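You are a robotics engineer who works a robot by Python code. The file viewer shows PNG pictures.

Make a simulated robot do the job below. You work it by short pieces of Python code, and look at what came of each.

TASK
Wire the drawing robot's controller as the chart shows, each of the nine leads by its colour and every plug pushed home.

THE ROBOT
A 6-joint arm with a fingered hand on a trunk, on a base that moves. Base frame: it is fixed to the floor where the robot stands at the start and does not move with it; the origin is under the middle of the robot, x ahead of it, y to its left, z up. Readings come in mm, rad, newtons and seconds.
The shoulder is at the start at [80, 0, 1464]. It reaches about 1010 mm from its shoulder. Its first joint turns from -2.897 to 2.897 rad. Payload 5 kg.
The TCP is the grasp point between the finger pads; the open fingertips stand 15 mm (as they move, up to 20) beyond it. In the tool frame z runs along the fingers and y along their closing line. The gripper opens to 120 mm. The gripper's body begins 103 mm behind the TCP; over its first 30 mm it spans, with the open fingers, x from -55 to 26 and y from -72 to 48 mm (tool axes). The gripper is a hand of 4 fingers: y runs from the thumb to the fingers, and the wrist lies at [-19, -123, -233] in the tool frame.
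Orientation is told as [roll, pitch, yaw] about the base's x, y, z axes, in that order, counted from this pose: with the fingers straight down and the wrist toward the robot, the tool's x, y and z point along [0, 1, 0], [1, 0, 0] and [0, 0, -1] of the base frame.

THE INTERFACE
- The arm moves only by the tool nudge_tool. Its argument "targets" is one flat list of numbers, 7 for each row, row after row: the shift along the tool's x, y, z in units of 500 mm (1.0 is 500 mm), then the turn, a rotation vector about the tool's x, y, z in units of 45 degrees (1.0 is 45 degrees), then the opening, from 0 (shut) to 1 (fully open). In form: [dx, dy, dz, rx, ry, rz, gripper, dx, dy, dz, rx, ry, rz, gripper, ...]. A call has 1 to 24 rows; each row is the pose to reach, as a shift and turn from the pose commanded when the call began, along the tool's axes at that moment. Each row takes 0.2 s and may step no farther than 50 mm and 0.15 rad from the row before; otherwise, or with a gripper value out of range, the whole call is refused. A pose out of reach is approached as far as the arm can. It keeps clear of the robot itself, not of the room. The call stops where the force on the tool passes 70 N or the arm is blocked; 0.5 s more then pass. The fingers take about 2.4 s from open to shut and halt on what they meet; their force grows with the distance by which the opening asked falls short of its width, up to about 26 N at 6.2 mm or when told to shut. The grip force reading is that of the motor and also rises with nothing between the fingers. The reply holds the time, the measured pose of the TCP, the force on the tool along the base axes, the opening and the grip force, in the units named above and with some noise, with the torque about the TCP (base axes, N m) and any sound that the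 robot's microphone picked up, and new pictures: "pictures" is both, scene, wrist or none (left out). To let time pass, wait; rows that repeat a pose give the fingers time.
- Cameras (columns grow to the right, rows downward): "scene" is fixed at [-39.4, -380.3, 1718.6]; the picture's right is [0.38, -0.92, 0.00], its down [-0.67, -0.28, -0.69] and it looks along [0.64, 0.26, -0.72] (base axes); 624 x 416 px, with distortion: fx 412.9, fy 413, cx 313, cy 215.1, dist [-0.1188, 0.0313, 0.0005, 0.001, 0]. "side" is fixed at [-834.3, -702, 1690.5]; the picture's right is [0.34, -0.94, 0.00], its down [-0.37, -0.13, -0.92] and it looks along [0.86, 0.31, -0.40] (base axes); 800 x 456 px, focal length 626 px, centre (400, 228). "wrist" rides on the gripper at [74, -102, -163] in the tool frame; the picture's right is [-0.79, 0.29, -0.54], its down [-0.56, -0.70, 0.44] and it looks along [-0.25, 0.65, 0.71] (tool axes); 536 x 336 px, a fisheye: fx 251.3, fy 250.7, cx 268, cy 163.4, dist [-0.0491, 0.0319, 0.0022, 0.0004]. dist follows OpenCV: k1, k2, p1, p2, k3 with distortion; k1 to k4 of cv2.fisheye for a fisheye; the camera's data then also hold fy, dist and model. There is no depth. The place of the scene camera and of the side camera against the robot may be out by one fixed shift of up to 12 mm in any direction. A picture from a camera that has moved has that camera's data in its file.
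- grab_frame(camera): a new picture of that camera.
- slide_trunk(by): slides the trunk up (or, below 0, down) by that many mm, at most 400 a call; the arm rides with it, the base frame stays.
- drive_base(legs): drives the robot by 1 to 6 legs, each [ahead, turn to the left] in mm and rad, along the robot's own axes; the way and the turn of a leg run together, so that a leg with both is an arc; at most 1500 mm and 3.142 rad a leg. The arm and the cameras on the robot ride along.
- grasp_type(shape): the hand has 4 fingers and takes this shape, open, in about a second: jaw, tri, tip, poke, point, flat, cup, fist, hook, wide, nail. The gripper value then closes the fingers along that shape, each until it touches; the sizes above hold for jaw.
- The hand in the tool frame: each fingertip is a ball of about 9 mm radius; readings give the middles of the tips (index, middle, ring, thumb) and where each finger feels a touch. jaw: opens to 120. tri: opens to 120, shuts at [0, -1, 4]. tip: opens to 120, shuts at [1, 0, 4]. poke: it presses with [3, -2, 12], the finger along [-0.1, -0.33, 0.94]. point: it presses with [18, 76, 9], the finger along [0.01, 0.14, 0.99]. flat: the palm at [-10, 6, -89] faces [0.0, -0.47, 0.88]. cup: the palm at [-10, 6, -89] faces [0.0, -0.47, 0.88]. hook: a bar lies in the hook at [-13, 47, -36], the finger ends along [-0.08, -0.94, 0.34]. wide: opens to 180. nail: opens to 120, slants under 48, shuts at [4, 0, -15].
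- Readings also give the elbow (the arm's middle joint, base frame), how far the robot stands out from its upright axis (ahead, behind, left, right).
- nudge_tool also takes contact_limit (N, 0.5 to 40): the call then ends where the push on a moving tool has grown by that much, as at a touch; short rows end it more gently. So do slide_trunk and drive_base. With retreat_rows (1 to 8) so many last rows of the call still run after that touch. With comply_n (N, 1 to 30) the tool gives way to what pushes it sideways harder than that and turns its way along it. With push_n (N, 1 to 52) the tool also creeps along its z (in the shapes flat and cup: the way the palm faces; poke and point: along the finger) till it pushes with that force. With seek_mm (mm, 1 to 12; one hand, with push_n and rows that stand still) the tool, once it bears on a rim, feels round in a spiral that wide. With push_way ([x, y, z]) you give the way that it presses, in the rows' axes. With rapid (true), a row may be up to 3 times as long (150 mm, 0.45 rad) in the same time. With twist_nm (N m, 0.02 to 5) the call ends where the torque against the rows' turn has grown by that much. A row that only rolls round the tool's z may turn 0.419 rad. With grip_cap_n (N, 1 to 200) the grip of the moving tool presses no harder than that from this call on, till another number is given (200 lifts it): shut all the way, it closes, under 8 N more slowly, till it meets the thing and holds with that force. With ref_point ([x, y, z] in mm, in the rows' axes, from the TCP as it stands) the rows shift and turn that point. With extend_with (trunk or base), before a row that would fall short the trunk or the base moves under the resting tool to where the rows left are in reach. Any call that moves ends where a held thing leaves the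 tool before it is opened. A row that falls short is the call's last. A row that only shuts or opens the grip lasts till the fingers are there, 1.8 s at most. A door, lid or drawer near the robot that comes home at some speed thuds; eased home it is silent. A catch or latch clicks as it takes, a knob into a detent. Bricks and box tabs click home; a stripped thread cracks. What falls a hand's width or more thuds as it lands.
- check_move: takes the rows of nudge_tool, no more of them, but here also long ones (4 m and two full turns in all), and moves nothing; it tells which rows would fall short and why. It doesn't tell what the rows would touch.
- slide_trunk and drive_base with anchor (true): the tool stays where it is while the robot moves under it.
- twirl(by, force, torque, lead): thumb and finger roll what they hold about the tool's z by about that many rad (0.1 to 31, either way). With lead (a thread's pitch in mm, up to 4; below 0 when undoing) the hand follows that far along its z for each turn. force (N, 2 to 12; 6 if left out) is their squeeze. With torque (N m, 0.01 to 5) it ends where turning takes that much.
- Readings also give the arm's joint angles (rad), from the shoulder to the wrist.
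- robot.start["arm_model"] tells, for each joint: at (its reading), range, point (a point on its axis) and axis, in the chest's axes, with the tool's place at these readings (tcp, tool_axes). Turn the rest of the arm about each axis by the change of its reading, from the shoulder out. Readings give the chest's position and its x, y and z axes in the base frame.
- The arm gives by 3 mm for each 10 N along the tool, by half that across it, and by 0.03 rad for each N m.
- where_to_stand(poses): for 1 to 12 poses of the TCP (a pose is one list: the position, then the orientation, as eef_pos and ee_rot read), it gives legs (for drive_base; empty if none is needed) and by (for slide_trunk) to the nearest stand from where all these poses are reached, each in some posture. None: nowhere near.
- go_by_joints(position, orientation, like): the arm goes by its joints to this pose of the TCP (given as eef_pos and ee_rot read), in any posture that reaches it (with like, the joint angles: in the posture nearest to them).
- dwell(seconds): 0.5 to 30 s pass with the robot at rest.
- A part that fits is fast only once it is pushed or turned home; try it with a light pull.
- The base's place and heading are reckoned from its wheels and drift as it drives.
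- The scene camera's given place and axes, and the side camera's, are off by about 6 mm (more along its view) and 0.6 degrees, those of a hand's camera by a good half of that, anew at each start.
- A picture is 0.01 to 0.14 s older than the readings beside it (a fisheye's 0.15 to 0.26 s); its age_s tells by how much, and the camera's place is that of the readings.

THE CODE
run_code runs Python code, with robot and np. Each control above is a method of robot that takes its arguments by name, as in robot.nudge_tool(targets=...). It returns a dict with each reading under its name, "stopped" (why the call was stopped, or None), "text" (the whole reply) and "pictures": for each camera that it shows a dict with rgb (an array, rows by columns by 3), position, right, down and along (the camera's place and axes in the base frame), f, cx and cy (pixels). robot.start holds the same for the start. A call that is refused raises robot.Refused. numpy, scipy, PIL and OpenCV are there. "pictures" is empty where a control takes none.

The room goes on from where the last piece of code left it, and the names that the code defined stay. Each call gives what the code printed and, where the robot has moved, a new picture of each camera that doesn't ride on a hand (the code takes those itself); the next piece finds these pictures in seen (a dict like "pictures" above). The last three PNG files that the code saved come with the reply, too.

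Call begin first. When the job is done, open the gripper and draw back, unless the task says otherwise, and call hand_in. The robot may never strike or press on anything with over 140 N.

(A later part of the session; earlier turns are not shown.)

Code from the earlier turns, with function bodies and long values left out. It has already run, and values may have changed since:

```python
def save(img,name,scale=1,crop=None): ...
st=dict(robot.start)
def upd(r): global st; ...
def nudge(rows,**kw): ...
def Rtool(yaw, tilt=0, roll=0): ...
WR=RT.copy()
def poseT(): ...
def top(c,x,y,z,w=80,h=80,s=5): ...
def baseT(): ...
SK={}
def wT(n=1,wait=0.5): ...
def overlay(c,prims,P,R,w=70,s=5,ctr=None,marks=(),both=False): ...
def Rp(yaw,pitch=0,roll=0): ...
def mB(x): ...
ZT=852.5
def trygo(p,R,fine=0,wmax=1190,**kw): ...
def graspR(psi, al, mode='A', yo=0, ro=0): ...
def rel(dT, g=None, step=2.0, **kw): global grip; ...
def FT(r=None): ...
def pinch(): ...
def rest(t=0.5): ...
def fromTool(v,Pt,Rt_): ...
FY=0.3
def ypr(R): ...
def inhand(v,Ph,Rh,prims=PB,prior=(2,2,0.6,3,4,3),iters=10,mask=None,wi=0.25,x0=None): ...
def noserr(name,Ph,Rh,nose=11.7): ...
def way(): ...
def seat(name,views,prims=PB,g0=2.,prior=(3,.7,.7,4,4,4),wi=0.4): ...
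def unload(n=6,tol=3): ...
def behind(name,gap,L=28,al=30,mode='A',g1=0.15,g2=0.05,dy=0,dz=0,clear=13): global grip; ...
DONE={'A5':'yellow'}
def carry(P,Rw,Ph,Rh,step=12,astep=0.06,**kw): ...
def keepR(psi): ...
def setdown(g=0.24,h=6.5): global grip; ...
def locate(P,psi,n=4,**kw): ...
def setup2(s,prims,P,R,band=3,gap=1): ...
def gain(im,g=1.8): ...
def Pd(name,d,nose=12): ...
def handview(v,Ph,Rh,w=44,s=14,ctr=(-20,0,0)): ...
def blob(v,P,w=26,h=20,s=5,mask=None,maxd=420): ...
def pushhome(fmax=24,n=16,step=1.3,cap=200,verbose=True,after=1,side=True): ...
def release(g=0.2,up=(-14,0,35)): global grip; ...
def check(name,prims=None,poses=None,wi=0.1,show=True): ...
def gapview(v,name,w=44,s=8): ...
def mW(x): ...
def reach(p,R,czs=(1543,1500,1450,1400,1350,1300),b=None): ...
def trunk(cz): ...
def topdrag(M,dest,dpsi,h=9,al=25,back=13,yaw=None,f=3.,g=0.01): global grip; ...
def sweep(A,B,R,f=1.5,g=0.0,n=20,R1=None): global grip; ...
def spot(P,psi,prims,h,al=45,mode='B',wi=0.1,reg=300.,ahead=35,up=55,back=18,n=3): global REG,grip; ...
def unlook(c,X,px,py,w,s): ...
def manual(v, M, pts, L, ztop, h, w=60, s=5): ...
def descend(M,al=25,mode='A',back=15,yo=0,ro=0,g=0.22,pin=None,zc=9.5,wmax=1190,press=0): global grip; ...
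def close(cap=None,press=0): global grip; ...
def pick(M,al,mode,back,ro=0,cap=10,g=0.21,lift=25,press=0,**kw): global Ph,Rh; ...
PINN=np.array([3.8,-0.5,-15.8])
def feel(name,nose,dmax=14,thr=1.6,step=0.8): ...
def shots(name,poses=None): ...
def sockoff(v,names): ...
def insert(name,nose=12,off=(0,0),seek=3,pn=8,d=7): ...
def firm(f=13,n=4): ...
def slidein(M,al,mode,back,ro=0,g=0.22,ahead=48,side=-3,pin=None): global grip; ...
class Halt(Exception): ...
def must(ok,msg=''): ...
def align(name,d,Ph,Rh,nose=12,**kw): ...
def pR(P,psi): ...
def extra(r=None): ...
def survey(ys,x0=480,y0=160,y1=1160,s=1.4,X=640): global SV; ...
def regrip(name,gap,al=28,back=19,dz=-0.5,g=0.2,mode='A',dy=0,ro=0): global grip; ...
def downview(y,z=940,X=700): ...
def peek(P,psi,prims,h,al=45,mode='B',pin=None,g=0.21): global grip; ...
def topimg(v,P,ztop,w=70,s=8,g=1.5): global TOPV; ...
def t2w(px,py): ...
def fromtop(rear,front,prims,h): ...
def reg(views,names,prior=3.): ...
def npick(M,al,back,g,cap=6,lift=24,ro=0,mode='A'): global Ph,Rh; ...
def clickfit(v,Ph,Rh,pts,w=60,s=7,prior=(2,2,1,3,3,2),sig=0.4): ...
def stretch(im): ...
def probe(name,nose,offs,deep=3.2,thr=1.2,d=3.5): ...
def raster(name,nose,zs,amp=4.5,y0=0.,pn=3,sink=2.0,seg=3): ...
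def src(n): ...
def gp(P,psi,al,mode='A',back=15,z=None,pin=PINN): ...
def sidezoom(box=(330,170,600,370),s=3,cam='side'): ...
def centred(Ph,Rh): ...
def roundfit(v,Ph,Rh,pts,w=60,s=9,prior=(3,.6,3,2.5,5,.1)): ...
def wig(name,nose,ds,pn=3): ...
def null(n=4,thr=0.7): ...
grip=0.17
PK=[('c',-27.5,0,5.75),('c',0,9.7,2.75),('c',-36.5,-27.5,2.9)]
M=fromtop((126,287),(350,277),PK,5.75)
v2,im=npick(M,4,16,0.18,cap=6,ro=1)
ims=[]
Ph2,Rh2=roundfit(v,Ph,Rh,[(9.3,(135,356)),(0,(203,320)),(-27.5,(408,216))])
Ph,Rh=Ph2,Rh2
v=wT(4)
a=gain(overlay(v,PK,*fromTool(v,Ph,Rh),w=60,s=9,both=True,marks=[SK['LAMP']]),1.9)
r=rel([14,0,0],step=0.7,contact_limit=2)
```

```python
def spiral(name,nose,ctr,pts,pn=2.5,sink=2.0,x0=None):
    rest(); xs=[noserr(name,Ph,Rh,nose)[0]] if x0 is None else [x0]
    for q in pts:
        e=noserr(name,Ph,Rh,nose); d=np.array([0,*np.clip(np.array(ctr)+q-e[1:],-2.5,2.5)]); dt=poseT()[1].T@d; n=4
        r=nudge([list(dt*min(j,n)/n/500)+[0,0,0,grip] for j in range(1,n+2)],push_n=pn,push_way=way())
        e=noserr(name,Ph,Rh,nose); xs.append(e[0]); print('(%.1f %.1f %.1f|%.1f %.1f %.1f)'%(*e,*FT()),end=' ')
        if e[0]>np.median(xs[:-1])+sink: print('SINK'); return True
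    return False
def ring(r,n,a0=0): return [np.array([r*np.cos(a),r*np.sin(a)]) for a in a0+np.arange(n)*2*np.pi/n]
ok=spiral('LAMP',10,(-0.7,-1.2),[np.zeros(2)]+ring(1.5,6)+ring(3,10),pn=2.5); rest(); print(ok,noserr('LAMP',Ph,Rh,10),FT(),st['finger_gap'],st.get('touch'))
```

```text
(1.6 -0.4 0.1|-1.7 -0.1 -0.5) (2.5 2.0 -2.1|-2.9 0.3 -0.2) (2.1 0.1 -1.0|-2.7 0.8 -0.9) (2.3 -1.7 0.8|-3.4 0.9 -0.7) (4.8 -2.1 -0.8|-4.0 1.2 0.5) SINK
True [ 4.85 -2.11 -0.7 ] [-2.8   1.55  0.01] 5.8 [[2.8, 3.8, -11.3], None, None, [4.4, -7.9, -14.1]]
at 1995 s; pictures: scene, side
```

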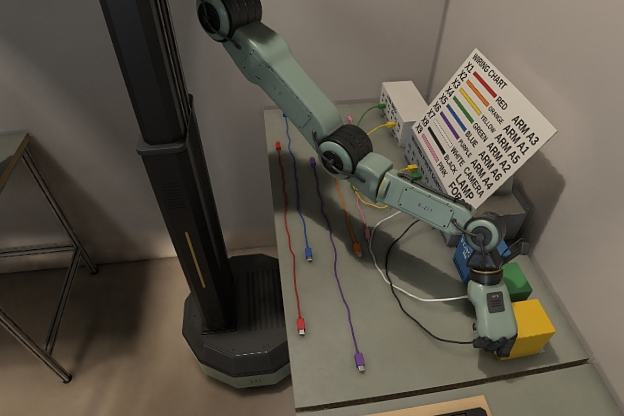

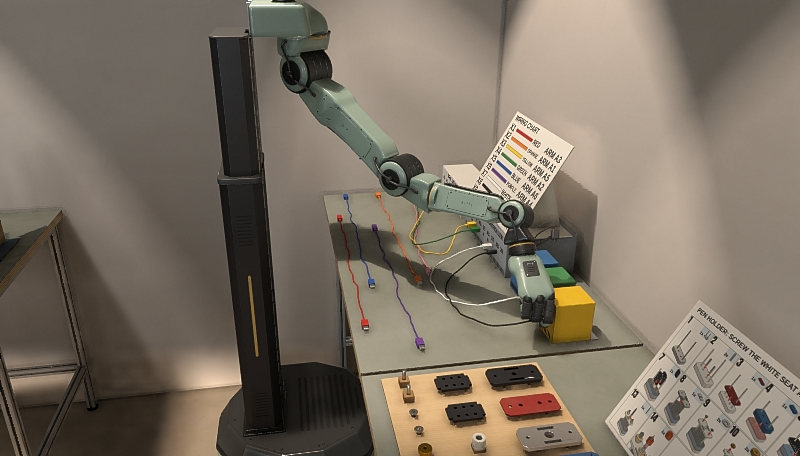

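```python
rel([0,1.2,0]); rest(); print(noserr('LAMP',Ph,Rh,10),FT())
nudge([[0]*6+[0.]]*2,grip_cap_n=9)
for pn in (4,6.5):
    r=nudge([[0]*6+[grip]]*10,push_n=pn,push_way=way()); rest(); print(noserr('LAMP',Ph,Rh,10),FT(),np.array(st['torque'])@WR,st['finger_gap'],st['gripper_force'],st.get('touch'),extra())
def tug(name,nose,n=7,thr=1.0):
    for i in range(n):
        rel([-1.,0,0],step=1); rest(); print('  tug',noserr(name,Ph,Rh,nose),FT())
        if FT()[0]>thr: rel([1.2,0,0],step=1); rest(); return True
    return False
print(tug('LAMP',10))
```

```text
[ 2.43 -1.57  0.91] [-2.13  0.62 -0.32]
[ 2.48 -1.63  0.45] [-3.3   1.64  0.48] [-0.02 -0.07  0.06] 5.2 9.6 [[2.9, 3.4, -11.5], None, None, [4.5, -8.9, -13.0]] []
[ 4.37 -1.03 -1.75] [-5.95  0.95 -0.02] [-0.01 -0.08  0.04] 5.2 8.9 [[3.2, 3.0, -12.6], None, None, [4.8, -8.7, -12.6]] []
  tug [ 2.92 -2.14 -0.3 ] [-3.83  1.12 -0.04]
  tug [ 2.75 -1.5  -0.4 ] [-2.41  0.78 -0.18]
  tug [ 2.4  -1.82 -0.3 ] [-1.57  1.66  0.46]
  tug [ 2.28 -1.63 -0.3 ] [-1.    1.58  0.28]
  tug [ 1.91 -1.88  0.5 ] [0.7  1.68 0.12]
  tug [-0.02  0.49  0.1 ] [ 0.91  1.7  -0.06]
  tug [ 0.77  0.26 -0.5 ] [0.23 1.37 0.52]
False
at 2009 s; pictures: scene, side
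```

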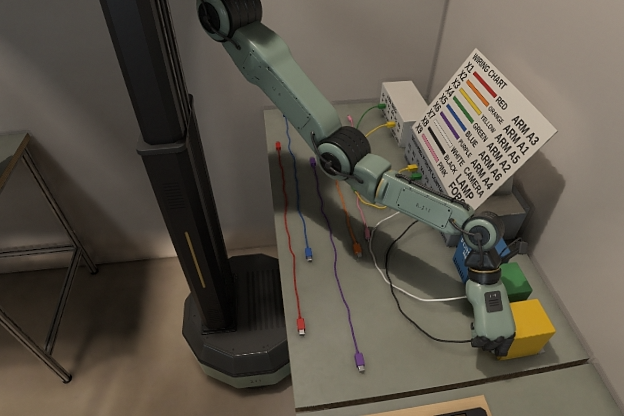

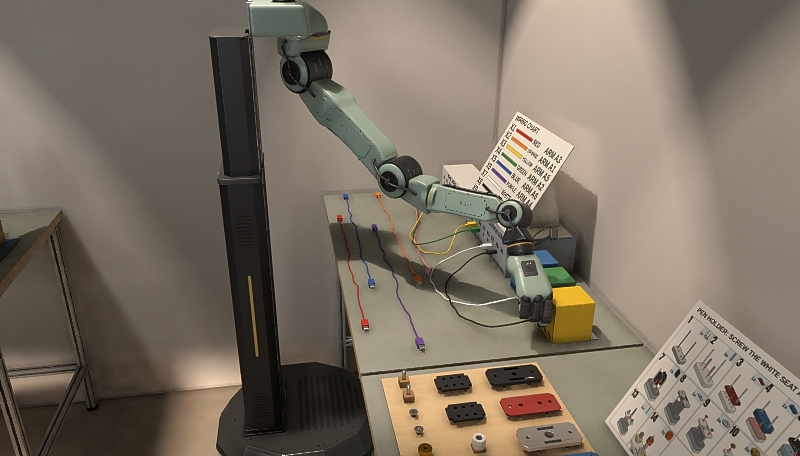

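```python
for i in range(5):
    F=FT()
    if abs(F[1])<0.5: break
    rel([0.3,np.clip(F[1]*0.7,-1,1),0],step=1); rest(); print(noserr('LAMP',Ph,Rh,10),FT())
ok=pushhome(fmax=7,n=10,step=1.1,cap=None); print(ok,noserr('LAMP',Ph,Rh,10),np.array(st['torque'])@WR,st.get('touch'))
v=wT(3); save(gain(overlay(v,PK,*fromTool(v,Ph,Rh),w=60,s=9,both=True,marks=[SK['LAMP']]),2.0),'a.png')
```

```text
[ 0.82  0.34 -0.5 ] [-0.16  1.35  0.04]
[-0.3   0.42 -1.3 ] [-0.52  0.2  -0.06]
[1.71 1.55 1.1 ] [-1.18  0.44  0.09] 5.0 9.2 []
[ 1.96 -0.8   0.8 ] [-2.34  0.16  0.63] 5.0 9.0 []
[ 2.37 -0.69  0.8 ] [-3.    0.14  0.49] 5.0 9.4 []
[ 2.39 -0.47  1.9 ] [-3.93 -0.44  0.39] 5.0 9.0 []
[4.28 0.39 1.4 ] [-4.41 -0.24  0.4 ] 5.1 9.4 []
[ 4.35 -1.27 -0.2 ] [-4.7  -0.2   0.16] 5.1 8.4 []
[ 6.2  -0.49  2.2 ] [-6.15 -0.23  0.23] 5.1 9.2 []
[ 6.74 -0.35  1.1 ] [-7.13  0.04  0.18] 5.1 9.2 []
False [ 6.59 -0.01 -0.15] [-0.07 -0.05  0.03] [[2.5, 4.0, -11.3], None, None, [2.9, -8.0, -12.8]]
at 2021 s; pictures: scene, side, a.png
```

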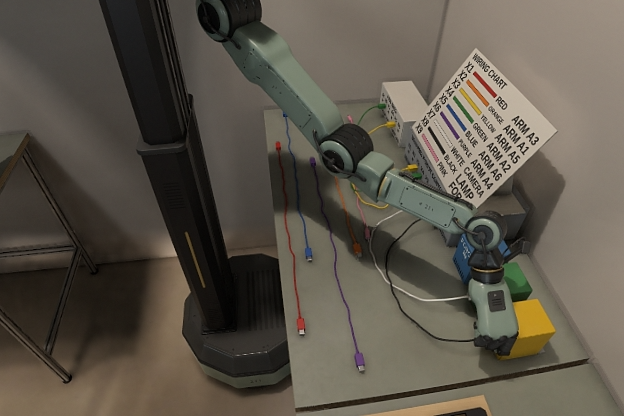

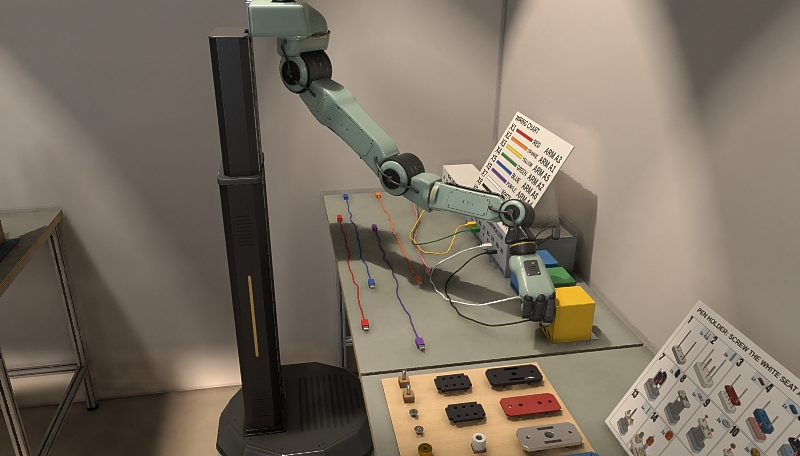

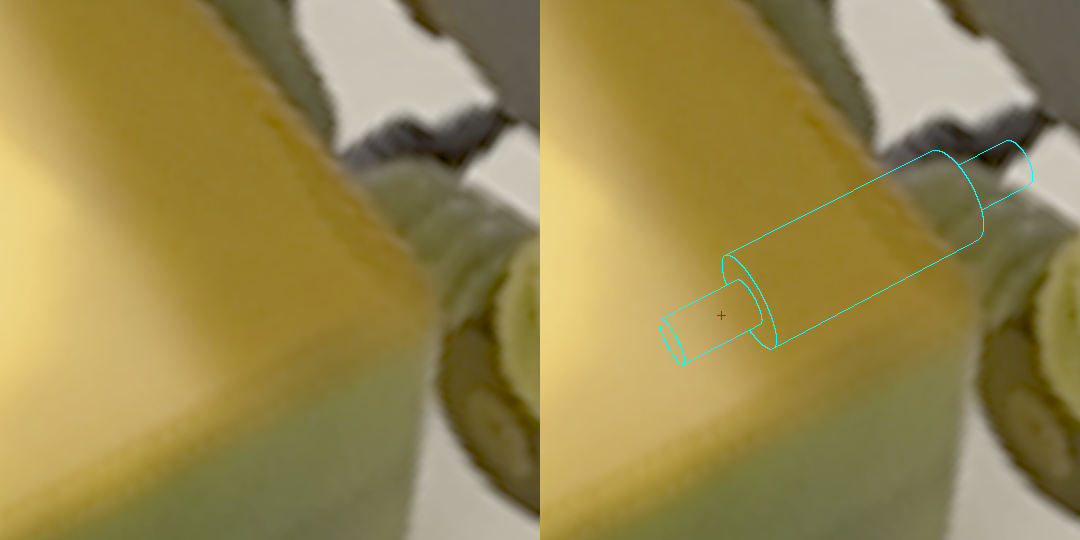

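```python
def leanback(als=(10,17,24,28),ro=1,cap=3):
    for i in range(5):
        if FT()[0]>-3: break
        rel([-1.,0,0],step=1); rest()
    nudge([[0]*6+[grip]]*3,grip_cap_n=cap); rest(); print(FT(),st['finger_gap'],st['gripper_force'])
    p,R=poseT(); tc=st.get('touch'); pin=(np.array(tc[0])+np.array(tc[3]))/2 if tc and tc[0] and tc[3] else R.T@(pinch()-p); G=p+R@pin; print(G,pin)
    for al in als:
        R=graspR(FY,al,'A',0,ro); must(trygo(G-R@pin,R,astep=0.03,contact_limit=6)); rest(); print(al,pinch(),FT(),st['finger_gap'],st['gripper_force'])
leanback()
v=wT(4); save(gain(v['rgb'],1.3),'b.png',scale=2); save(gain(top(v,SK['LAMP'][0]-15,SK['LAMP'][1],901,70,70,9),1.9),'a.png')
```

```text
[-2.16  0.94  0.41] 5.4 3.0
[747.51 147.5  901.81] [  3.3  -2.8 -12.6]
10 [747.89 149.1  904.7 ] [-0.26  0.43 -0.04] 5.4 3.2
17 [746.99 148.14 904.65] [-0.51  1.28  0.14] 5.4 2.8
24 [747.74 147.18 903.95] [-1.71  2.35  0.78] 5.4 3.0
28 [746.27 148.66 905.46] [-0.68  1.3  -0.02] 5.3 3.2
at 2033 s; pictures: scene, side, b.png, a.png
```

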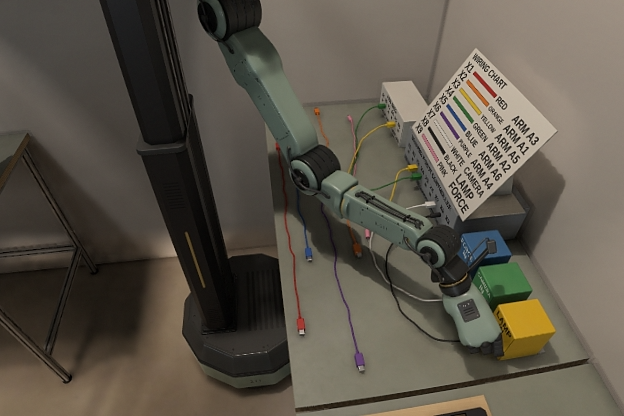

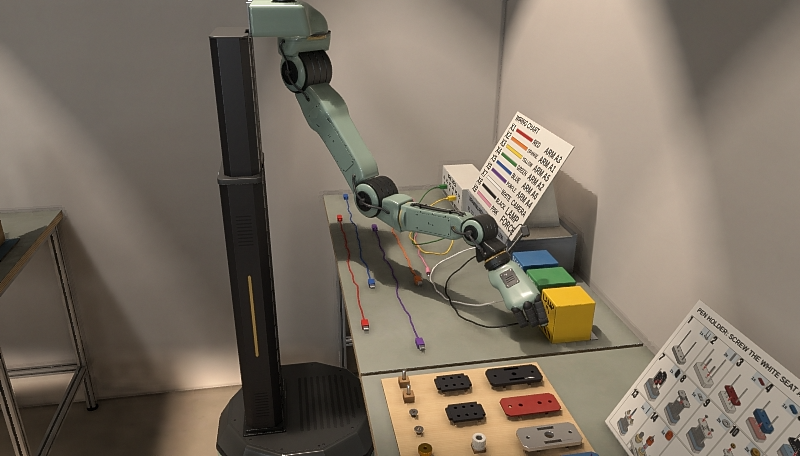

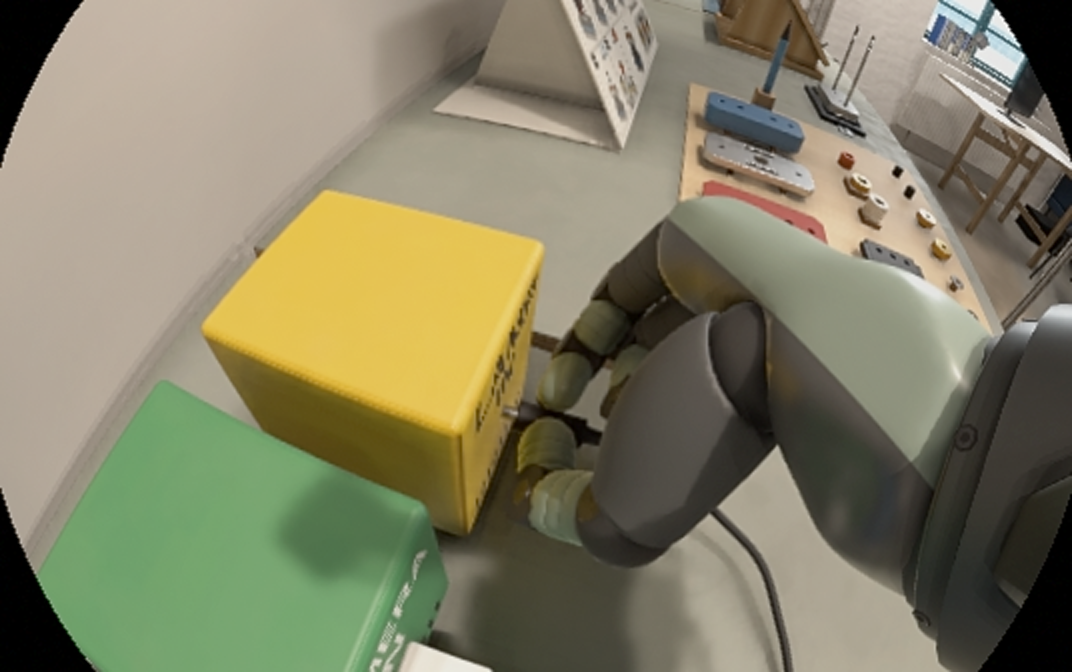

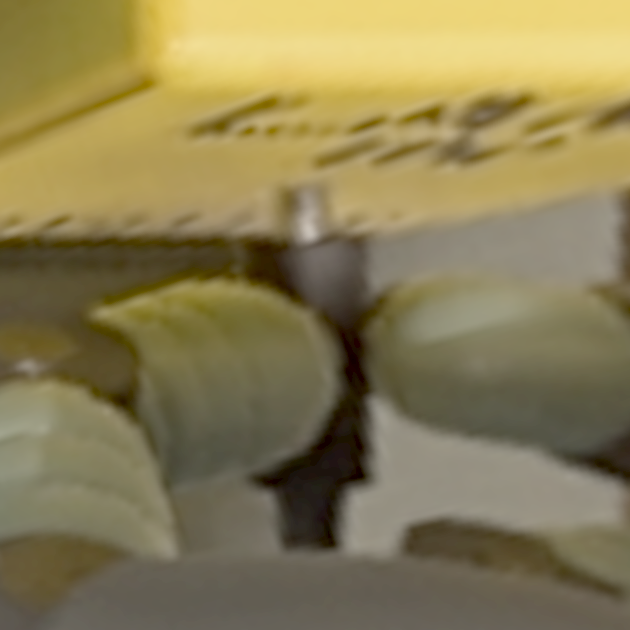

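```python
nudge([[0]*6+[0.]]*3,grip_cap_n=11); rest(); print(null(),st['finger_gap'],st.get('touch'))
ok=pushhome(fmax=8,n=7,step=1.1,cap=None)
v=wT(3); a=gain(top(v,SK['LAMP'][0]-15,SK['LAMP'][1],901,70,70,7),1.9)
def regrab(name,G,g=0.125,cap=10):
    global grip
    for i in range(6):
        if FT()[0]>-2.5: break
        rel([-1.,0,0],step=1); rest()
    grip=g; nudge([[0]*6+[grip]]*2); rest()
    for i in range(2):
        rel((np.array(G)-pinch())*(1 if i==0 else .6),step=1.5,contact_limit=3); rest(); print(pinch(),FT(),st.get('touch'))
    grip=0.; nudge([[0]*6+[0.]]*4,grip_cap_n=cap); rest(); print(st['finger_gap'],st['gripper_force'],st.get('touch'),FT()); print(null())
save(a,'a.png')
```

```text
[-0.51  0.63 -0.16] 3.5 [[2.9, 3.9, -7.0], None, None, [4.8, -8.1, -7.5]]
[ 0.62 -0.13 -2.2 ] [-2.72  1.54  0.49] 3.7 11.0 []
[ 2.37 -0.11 -2.3 ] [-3.26  0.5  -0.02] 4.3 11.1 []
[ 2.7  -0.53 -2.1 ] [-5.61  1.97 -0.87] 4.7 10.4 []
[ 2.25  0.88 -3.4 ] [-6.5   0.8  -0.36] 5.0 11.2 []
[ 3.84 -0.16 -2.2 ] [-6.32  0.65 -0.55] 5.2 10.9 []
[ 4.9   0.85 -0.8 ] [-7.97  2.06  0.16] 4.2 10.9 []
[ 4.98  0.8  -0.8 ] [-8.91  1.55 -0.03] 4.2 10.8 []
at 2047 s; pictures: scene, side, a.png
```

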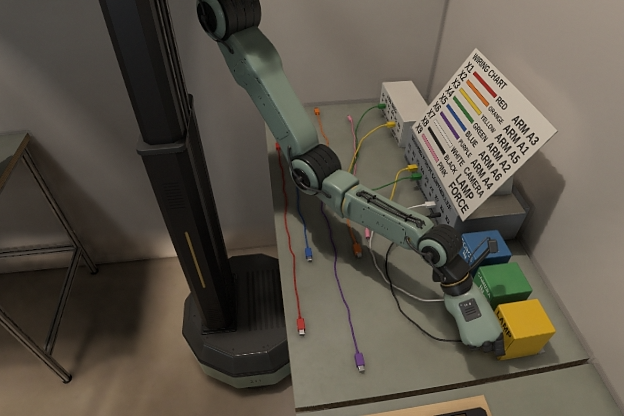

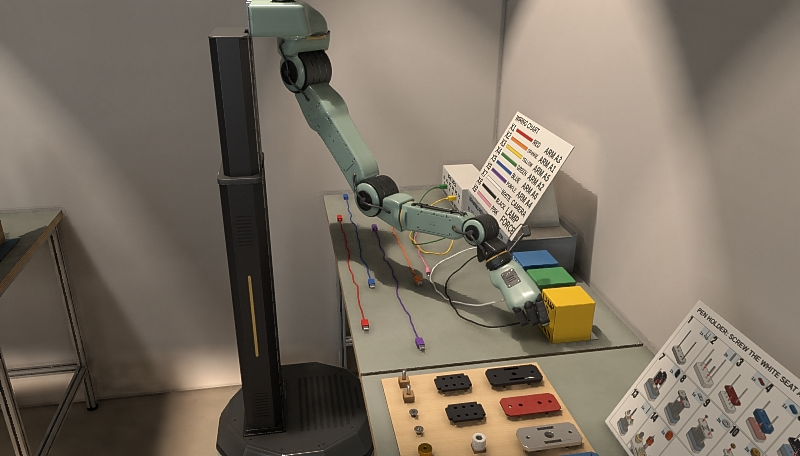

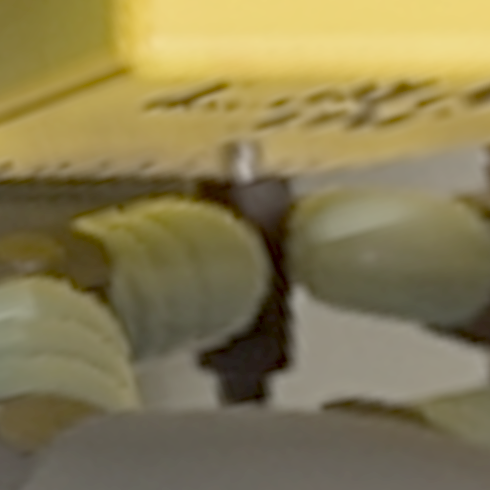

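```python
regrab('LAMP',[744.5,149.0,899.3],g=0.11)
v=wT(3); save(gain(top(v,SK['LAMP'][0]-15,SK['LAMP'][1],901,70,70,8),1.9),'a.png')
```

```text
[744.7  148.2  900.98] [ 0.09  0.89 -0.1 ] [None, None, None, [1.6, -8.7, -14.8]]
[742.86 147.42 899.98] [-0.    0.04 -0.12] None
8.6 10.1 [[3.8, 5.4, -14.9], None, None, [2.9, -6.8, -15.7]] [-0.38 -0.14 -0.04]
[-0.38 -0.14 -0.04]
at 2059 s; pictures: scene, side, a.png
```

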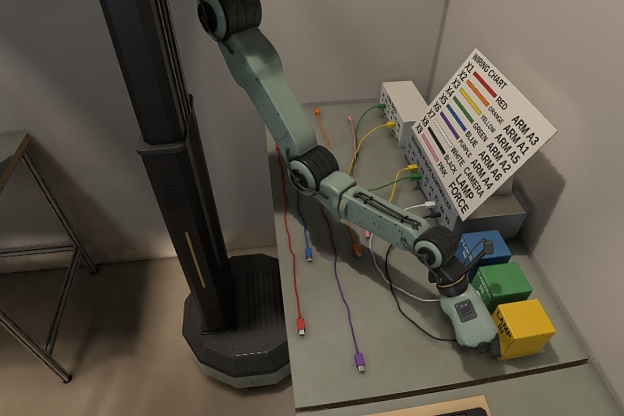

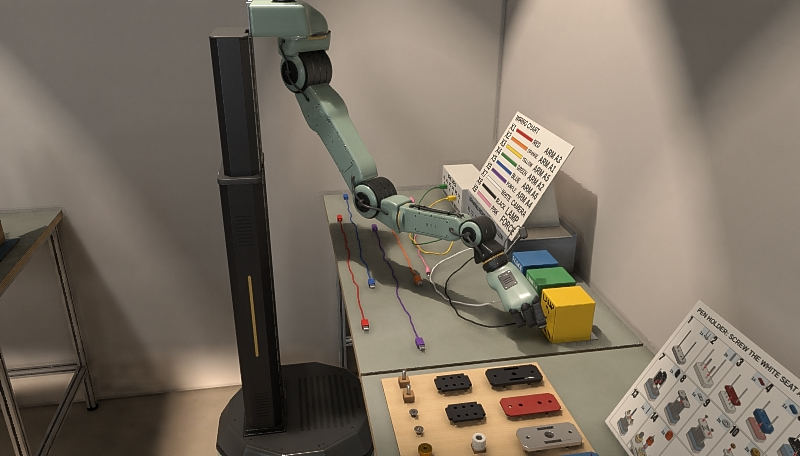

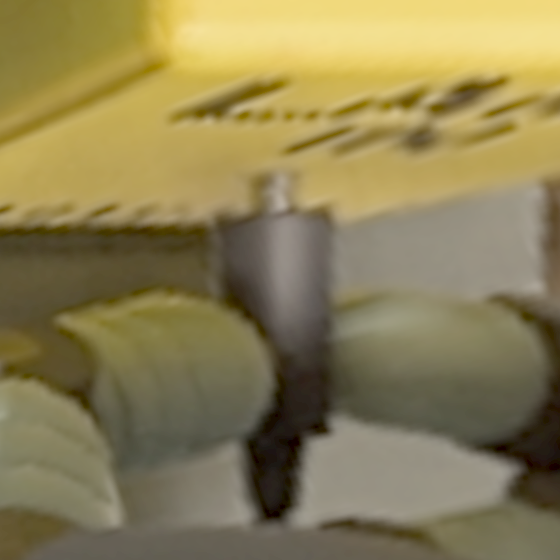

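```python
ok=pushhome(fmax=24,n=18,step=1.2,cap=200); print(ok,pinch(),st.get('touch'))
if ok: firm(17)
v=wT(3); save(gain(top(v,SK['LAMP'][0]-15,SK['LAMP'][1],901,70,70,8),1.9),'a.png')
```

```text
[ 0.78  0.94 -1.3 ] [-2.63 -0.43  0.12] 7.2 25.8 []
[ 0.97  1.06 -1.3 ] [-4.53 -0.61 -0.24] 7.4 26.4 []
[ 1.31  0.86 -1.4 ] [-6.41 -0.61  0.19] 7.5 25.9 []
[ 2.79  0.22 -1.3 ] [-8.87 -0.34  0.05] 7.5 26.2 []
[ 2.16  0.13 -0.6 ] [-10.73  -0.11   0.54] 7.7 25.8 []
[ 2.17  0.35 -0.2 ] [-11.37  -1.03  -0.24] 7.6 26.1 []
[ 2.53  0.37 -0.4 ] [-13.    -0.85   0.23] 7.7 25.5 []
[3.61 0.44 0.1 ] [-14.96   0.04  -0.06] 7.5 25.8 []
[ 3.61 -0.37  0.  ] [-17.18  -0.21   1.  ] 8.1 25.5 []
[ 3.71 -0.2   0.3 ] [-16.94  -1.3    0.34] 8.0 26.4 []
[4.53 0.02 0.7 ] [-18.45  -1.37   0.07] 8.1 25.9 []
[ 5.37 -0.13  0.7 ] [-20.12  -0.67   1.46] 8.1 26.0 []
[ 5.46 -0.76  1.  ] [-21.55  -0.18   1.31] 8.3 25.8 []
[ 6.25 -0.99 -0.5 ] [-22.5   -0.17   1.7 ] 8.4 25.6 []
[ 7.68 -1.13 -0.2 ] [-24.     0.73   1.38] 8.6 26.0 []
False [747.14 146.83 900.66] [[4.1, 6.2, -14.9], None, None, [0.7, -6.0, -16.1]]
at 2077 s; pictures: scene, side, a.png
```

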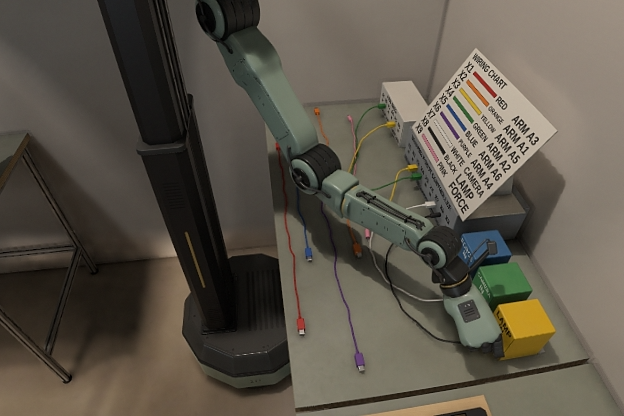

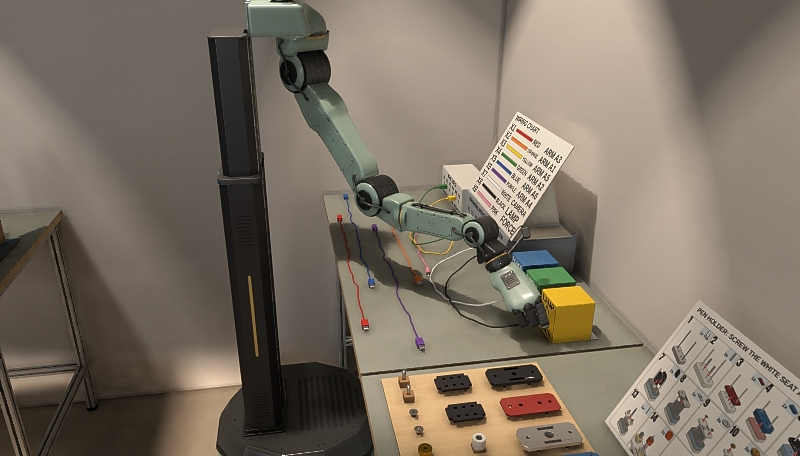

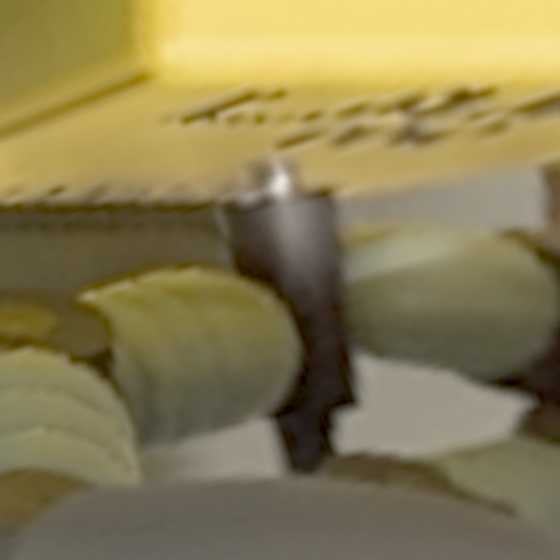

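```python
for i in range(6):
    if FT()[0]>-16: break
    rel([-1.2,0,0],step=1); rest()
ims=[]
for i in range(6):
    rel([0,1.0,0],step=0.5); e=extra(); rest(); e+=extra(); print(pinch(),FT(),st['finger_gap'],e)
    v=wT(2); ims.append(gain(top(v,SK['LAMP'][0]-20,SK['LAMP'][1],901,40,60,6),1.9))
    if e or FT()[1]<-5: break
save(np.hstack(ims),'a.png')
```

```text
[746.73 147.02 901.24] [-15.4   -1.99   0.79] 7.8 []
[745.78 148.39 902.24] [-13.51  -4.22   0.62] 7.8 []
[745.89 148.56 902.44] [-13.37  -4.13   0.6 ] 7.8 []
[747.74 150.79 901.71] [-11.46  -5.2    0.85] 7.9 []
at 2088 s; pictures: scene, side, a.png
```

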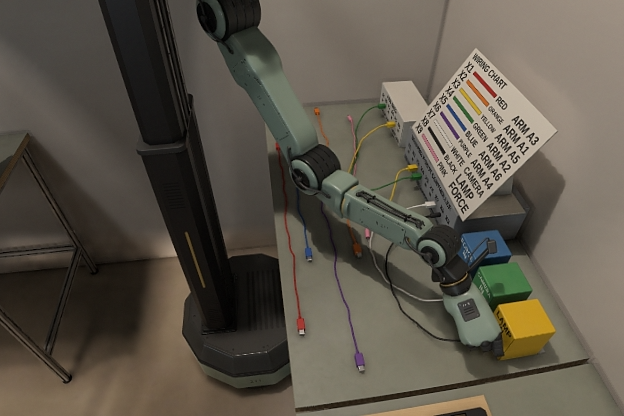

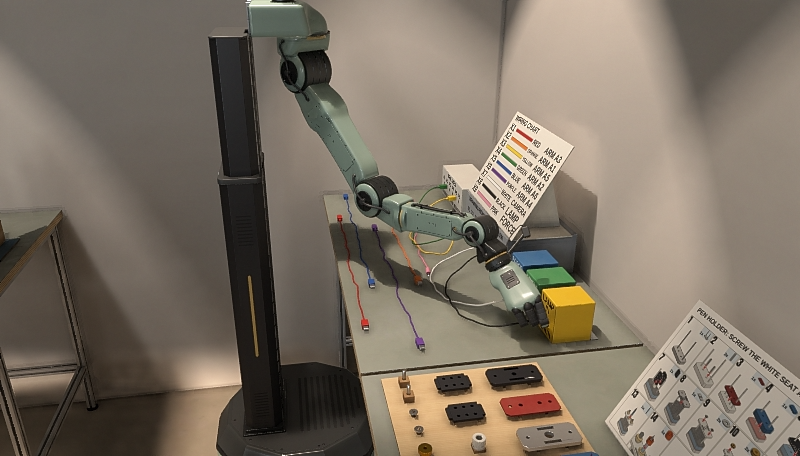

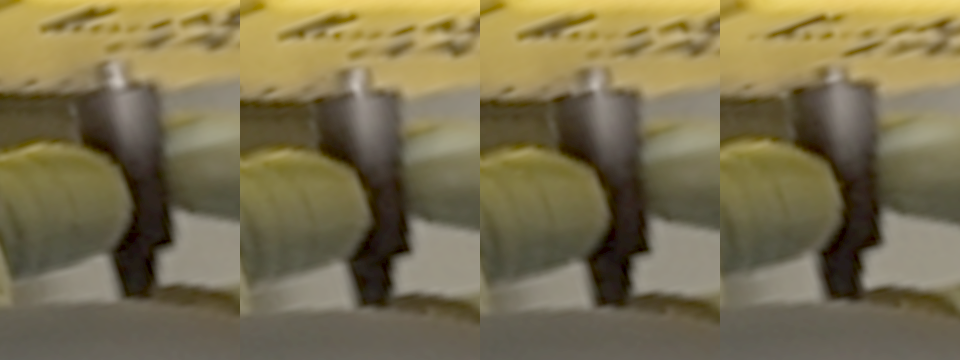

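```python
rel([0,-1.5,0]); regrab('LAMP',[746.5,148.6,899.6],g=0.11)
def pushyaw(name,fmax=24,n=16,step=1.3,k=-0.28,cap=200,show=True):
    nudge([[0]*6+[grip]]*3,grip_cap_n=cap); rest(); p0=pinch(); y=0; ims=[]; sn=None
    for i in range(n):
        F=FT(); dy=k*max(0,-F[0])-y; dy=float(np.clip(dy,-1.2,0.3)); y+=dy
        p,R=poseT(); d=R.T@np.array([step,*np.clip(F[1:]*0.06,-.4,.4)]); rv=R.T@[0,0,np.radians(dy)]/(np.pi/4); pin=R.T@(pinch()-p)
        nudge([list(d*j/2/500)+list(rv*j/2)+[grip] for j in (1,2)],ref_point=[float(a) for a in pin]); e=extra(); rest(); e+=extra()
        print(pinch()-p0,FT(),round(y,1),st['finger_gap'],e)
        if any('snap' in l or 'click' in l for l in e) and sn is None: sn=i
        if show and i%3==2: ims.append(gain(top(wT(2),SK[name][0]-20,SK[name][1],901,40,60,6),1.9))
        if sn is not None and i>sn or FT()[0]<-fmax: break
    ims.append(gain(top(wT(2),SK[name][0]-20,SK[name][1],901,40,60,6),1.9)); save(np.hstack(ims),'a.png')
    return sn is not None
print(pushyaw('LAMP'))
```

```text
[747.26 150.79 897.73] [ 0.06 -0.79  0.59] [[5.0, 7.0, -15.3], None, None, [-1.5, -5.8, -18.7]]
[745.75 151.32 897.7 ] [-0.12  0.42 -0.6 ] [[5.1, 6.9, -16.3], None, None, [0.1, -6.0, -18.7]]
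8.9 9.7 [[5.8, 6.1, -16.4], None, None, [1.7, -6.3, -17.3]] [-1.69 -0.06  0.41]
[-1.69 -0.06  0.41]
[ 0.17 -0.28 -0.08] [-4.62 -1.13 -0.05] -0.5 7.8 []
[ 0.21 -0.2  -0.19] [-6.48  0.15  0.09] -1.3 7.1 []
[ 0.58 -0.88  0.23] [-7.92  0.16  0.24] -1.8 7.8 []
[ 1.72  1.15 -0.44] [-7.73  1.28  0.2 ] -1.9 8.4 []
[1.07 0.65 0.38] [-8.85  0.73 -0.05] -2.2 8.5 []
[ 3.45 -0.57 -0.64] [-10.32   0.81   0.17] -2.5 8.5 ['heard: snap']
[ 3.41 -0.01 -1.8 ] [-11.44   0.89  -0.22] -2.8 8.4 []
True
at 2112 s; pictures: scene, side, a.png
```

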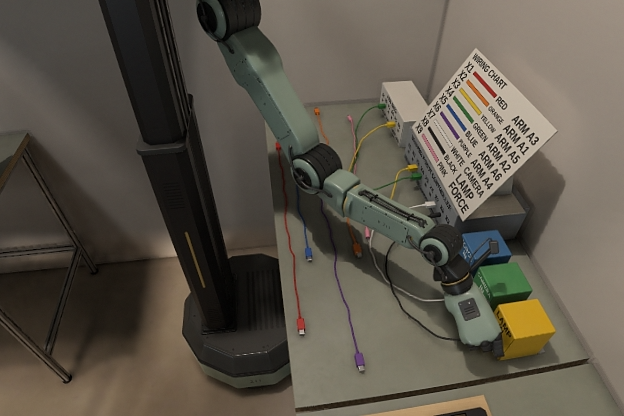

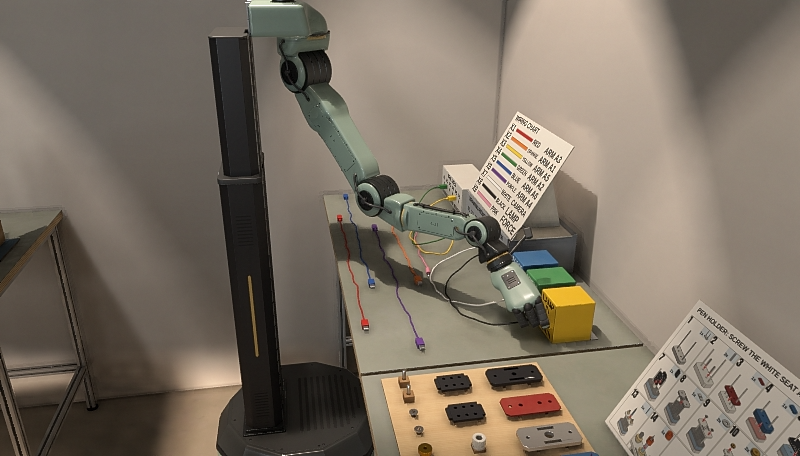

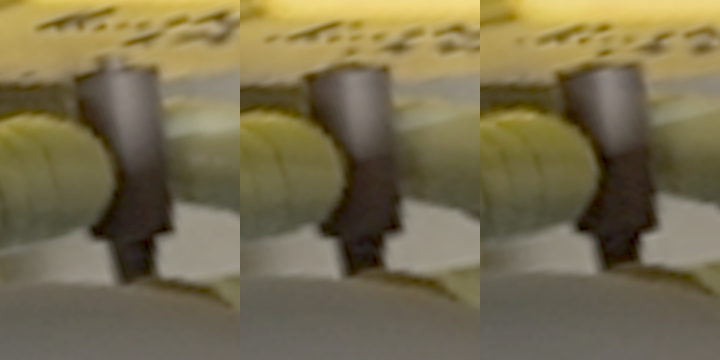

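```python
firm(16); release(g=0.15,up=(-22,0,35)); DONE['LAMP']='black'
v=wT(4); save(gain(top(v,SK['LAMP'][0]-15,SK['LAMP'][1],901,70,70,7),1.9),'a.png')
rel([-30,0,40],step=8)
must(trygo([640,330,1020.],Rtool(-20,0,20))); trunk(1530)
im=survey([330,480,630,780,930,1050],x0=440,y0=200,y1=1220,s=1.5,X=640); save(gain(im,1.3),'b.png')
```

```text
firm [-16.95   0.6   -0.36] []
release at [-13.2    0.92   0.  ]
SKIP [ 640.  330. 1020.] (array([ 0.86,  0.61,  0.  ,  1.67,  0.16, -2.01, -0.43]), np.float64(2.9), 0.0, np.float64(0.17)) [ 415.64  539.28 1089.15] [ 599.61  323.94 1280.96]
Traceback (most recent call last):
  File "code162", line 4, in <module>
    must(trygo([640,330,1020.],Rtool(-20,0,20))); trunk(1530)
    ~~~~^^^^^^^^^^^^^^^^^^^^^^^^^^^^^^^^^^^^^^^^
  File "code84", line 5, in must
    if not ok: raise Halt('move failed '+msg+' '+str(st['stopped']))
               ^^^^^^^^^^^^^^^^^^^^^^^^^^^^^^^^^^^^^^^^^^^^^^^^^^^^^
Halt: move failed  None
at 2127 s; pictures: scene, side, a.png
```

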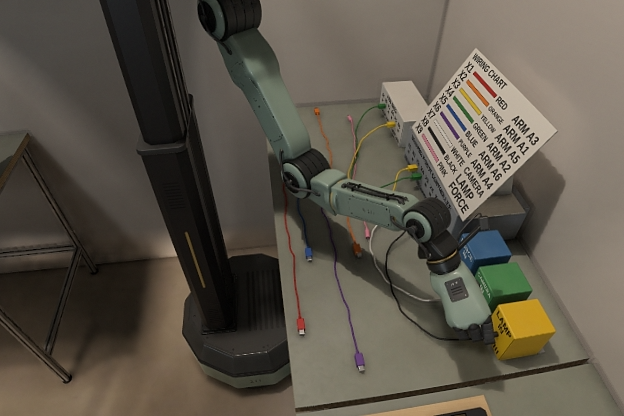

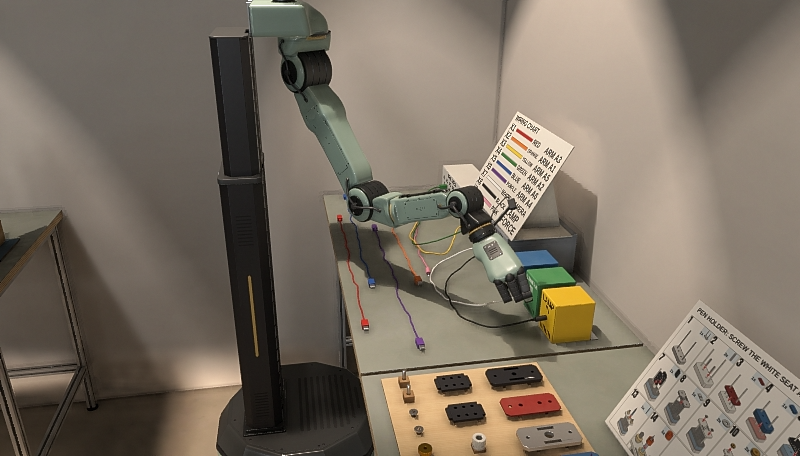

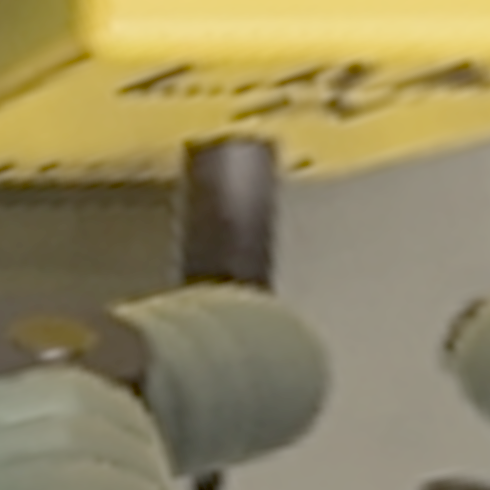

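```python
must(trygo([640,300,1000.],Rtool(-30,0,15))); trunk(1530)
im=survey([330,480,630,780,930,1050],x0=440,y0=200,y1=1220,s=1.5,X=640); save(gain(im,1.3),'b.png')
```

```text
trunk 1527.3 None [639.95 299.55 997.7 ]
at 2144 s; pictures: scene, side, b.png
```

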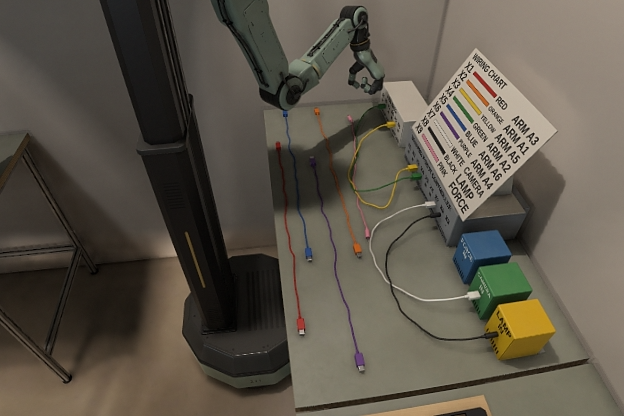

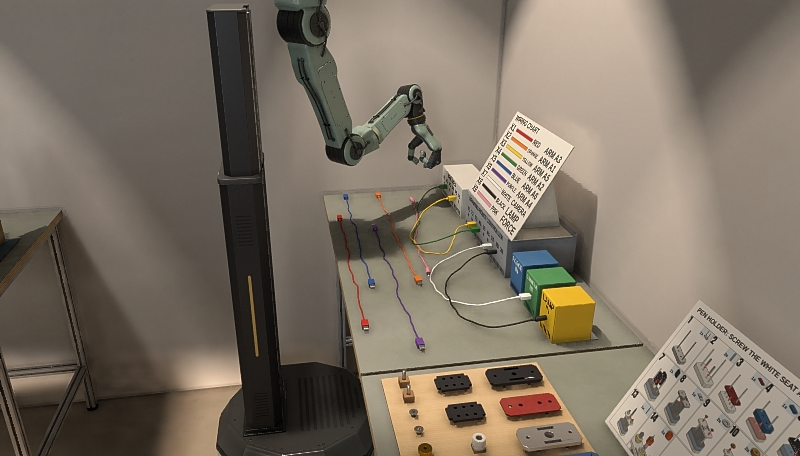

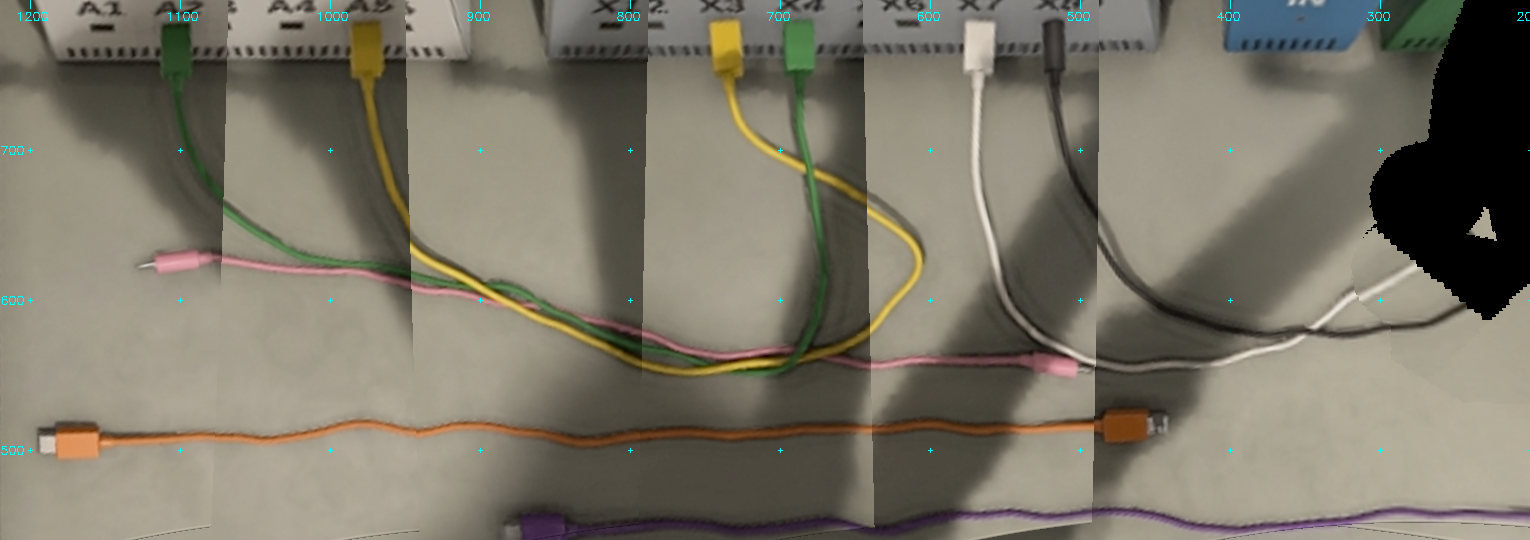

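```python
must(trygo([660,1000,1010.],Rtool(-20,0,20)))
r=upd(robot.drive_base(legs=[[-105,0]])); print(r['stopped'],baseT(),poseT()[0])
trunk(1490)
must(trygo([600,1020,970.],graspR(60,12,'A')))
v=peek((624,1117),97,None,5,al=12,mode='A',pin=PINN,g=0.16)
a=topimg(v,(624,1110),5,w=70,s=8,g=1.1); save(a,'a.png'); save(gain(v['rgb'],1.2),'b.png',scale=2); print(sockoff(v,['A1','A3','A4','A6']))
```

```text
None (np.float64(62.58119537309818), np.float64(738.9730671585224), np.float64(-0.1740895911710183)) [ 555.73 1002.35 1012.5 ]
trunk 1491.2 None [ 558.17 1001.96 1012.2 ]
  A1 [ 0.    1.13 -1.19]
[ 0.    1.13 -1.19]
at 2152 s; pictures: scene, side, a.png, b.png
```

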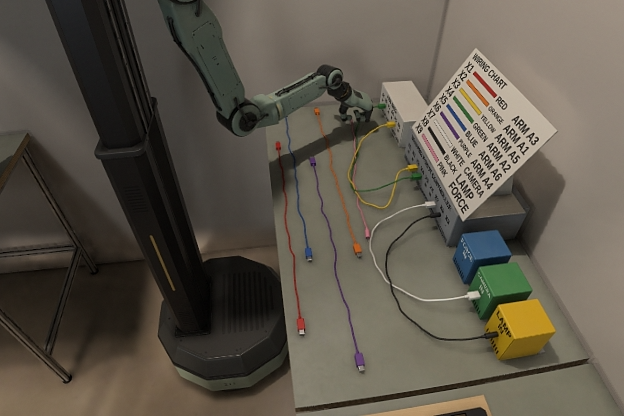

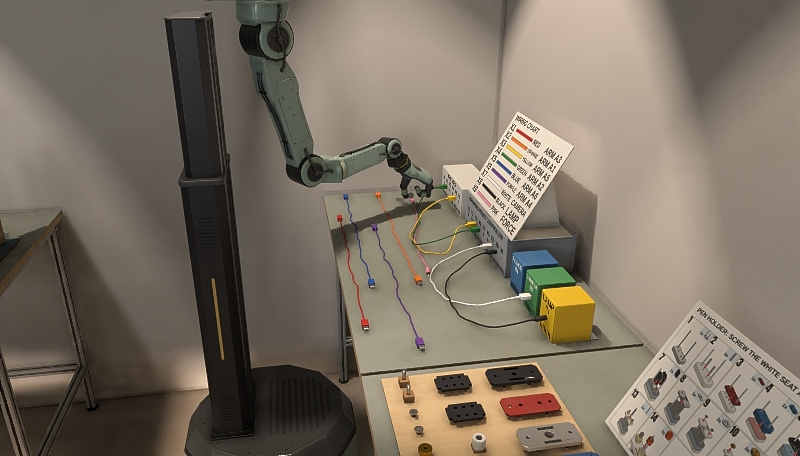

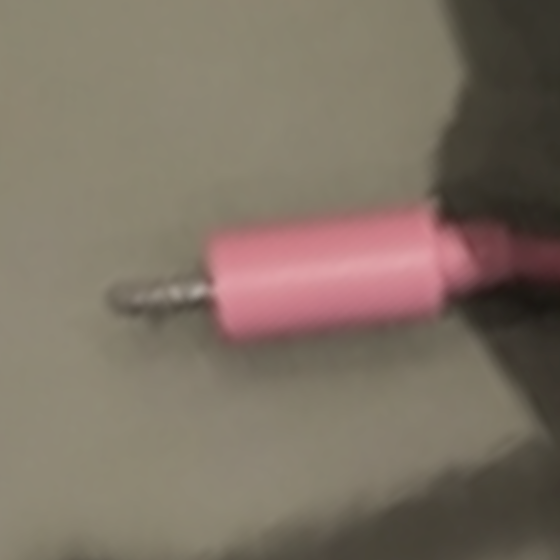

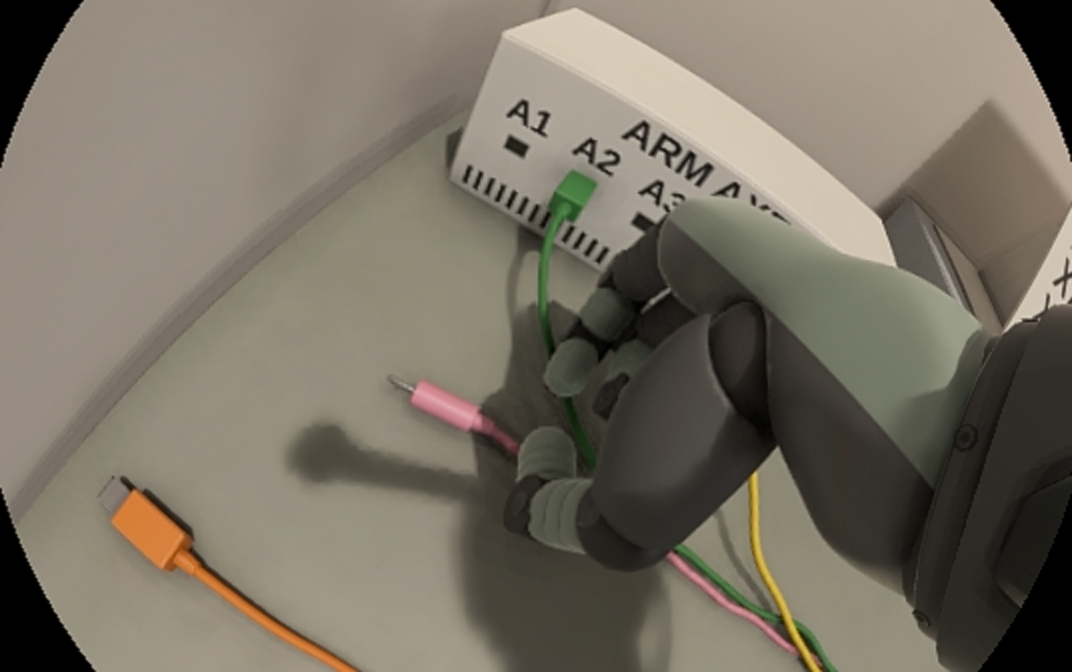

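```python
PP=[('c',-27.5,0,5.5),('c',0,14,1.75),('c',-36.5,-27.5,2.9)]
M=fromtop((438,256),(218,290),PP,5.5)
v2,im=npick(M,12,16,0.175,cap=6,ro=1); centred(Ph,Rh); save(im,'a.png'); save(gain(overlay(v2,PP,*fromTool(v2,Ph,Rh),w=60,s=9,both=True),1.4),'b.png')
```

```text
len 27.82647120998277 P [ 622.71 1117.53] 98.78529871788461
down [-1.75  0.75 -0.58] [(844.8, 0.38), (843.7, 1.9)] [ 0.58 -0.02  2.18] tip z 6.151656450515475 7.697311847621222
gripped 6.8 5.2 [0.3  0.07 3.03] [[5.1, 4.0, -13.5], None, None, [1.2, -7.3, -11.9]] []
lifted 6.3 3.1 [[5.2, 4.0, -13.6], None, None, [1.9, -8.2, -13.0]]
axis at pinch (tool) [  3.39   1.22 -14.33] mid [  3.47  -2.08 -14.7 ] back 14.905276206311393
at 2170 s; pictures: scene, side, a.png, b.png
```

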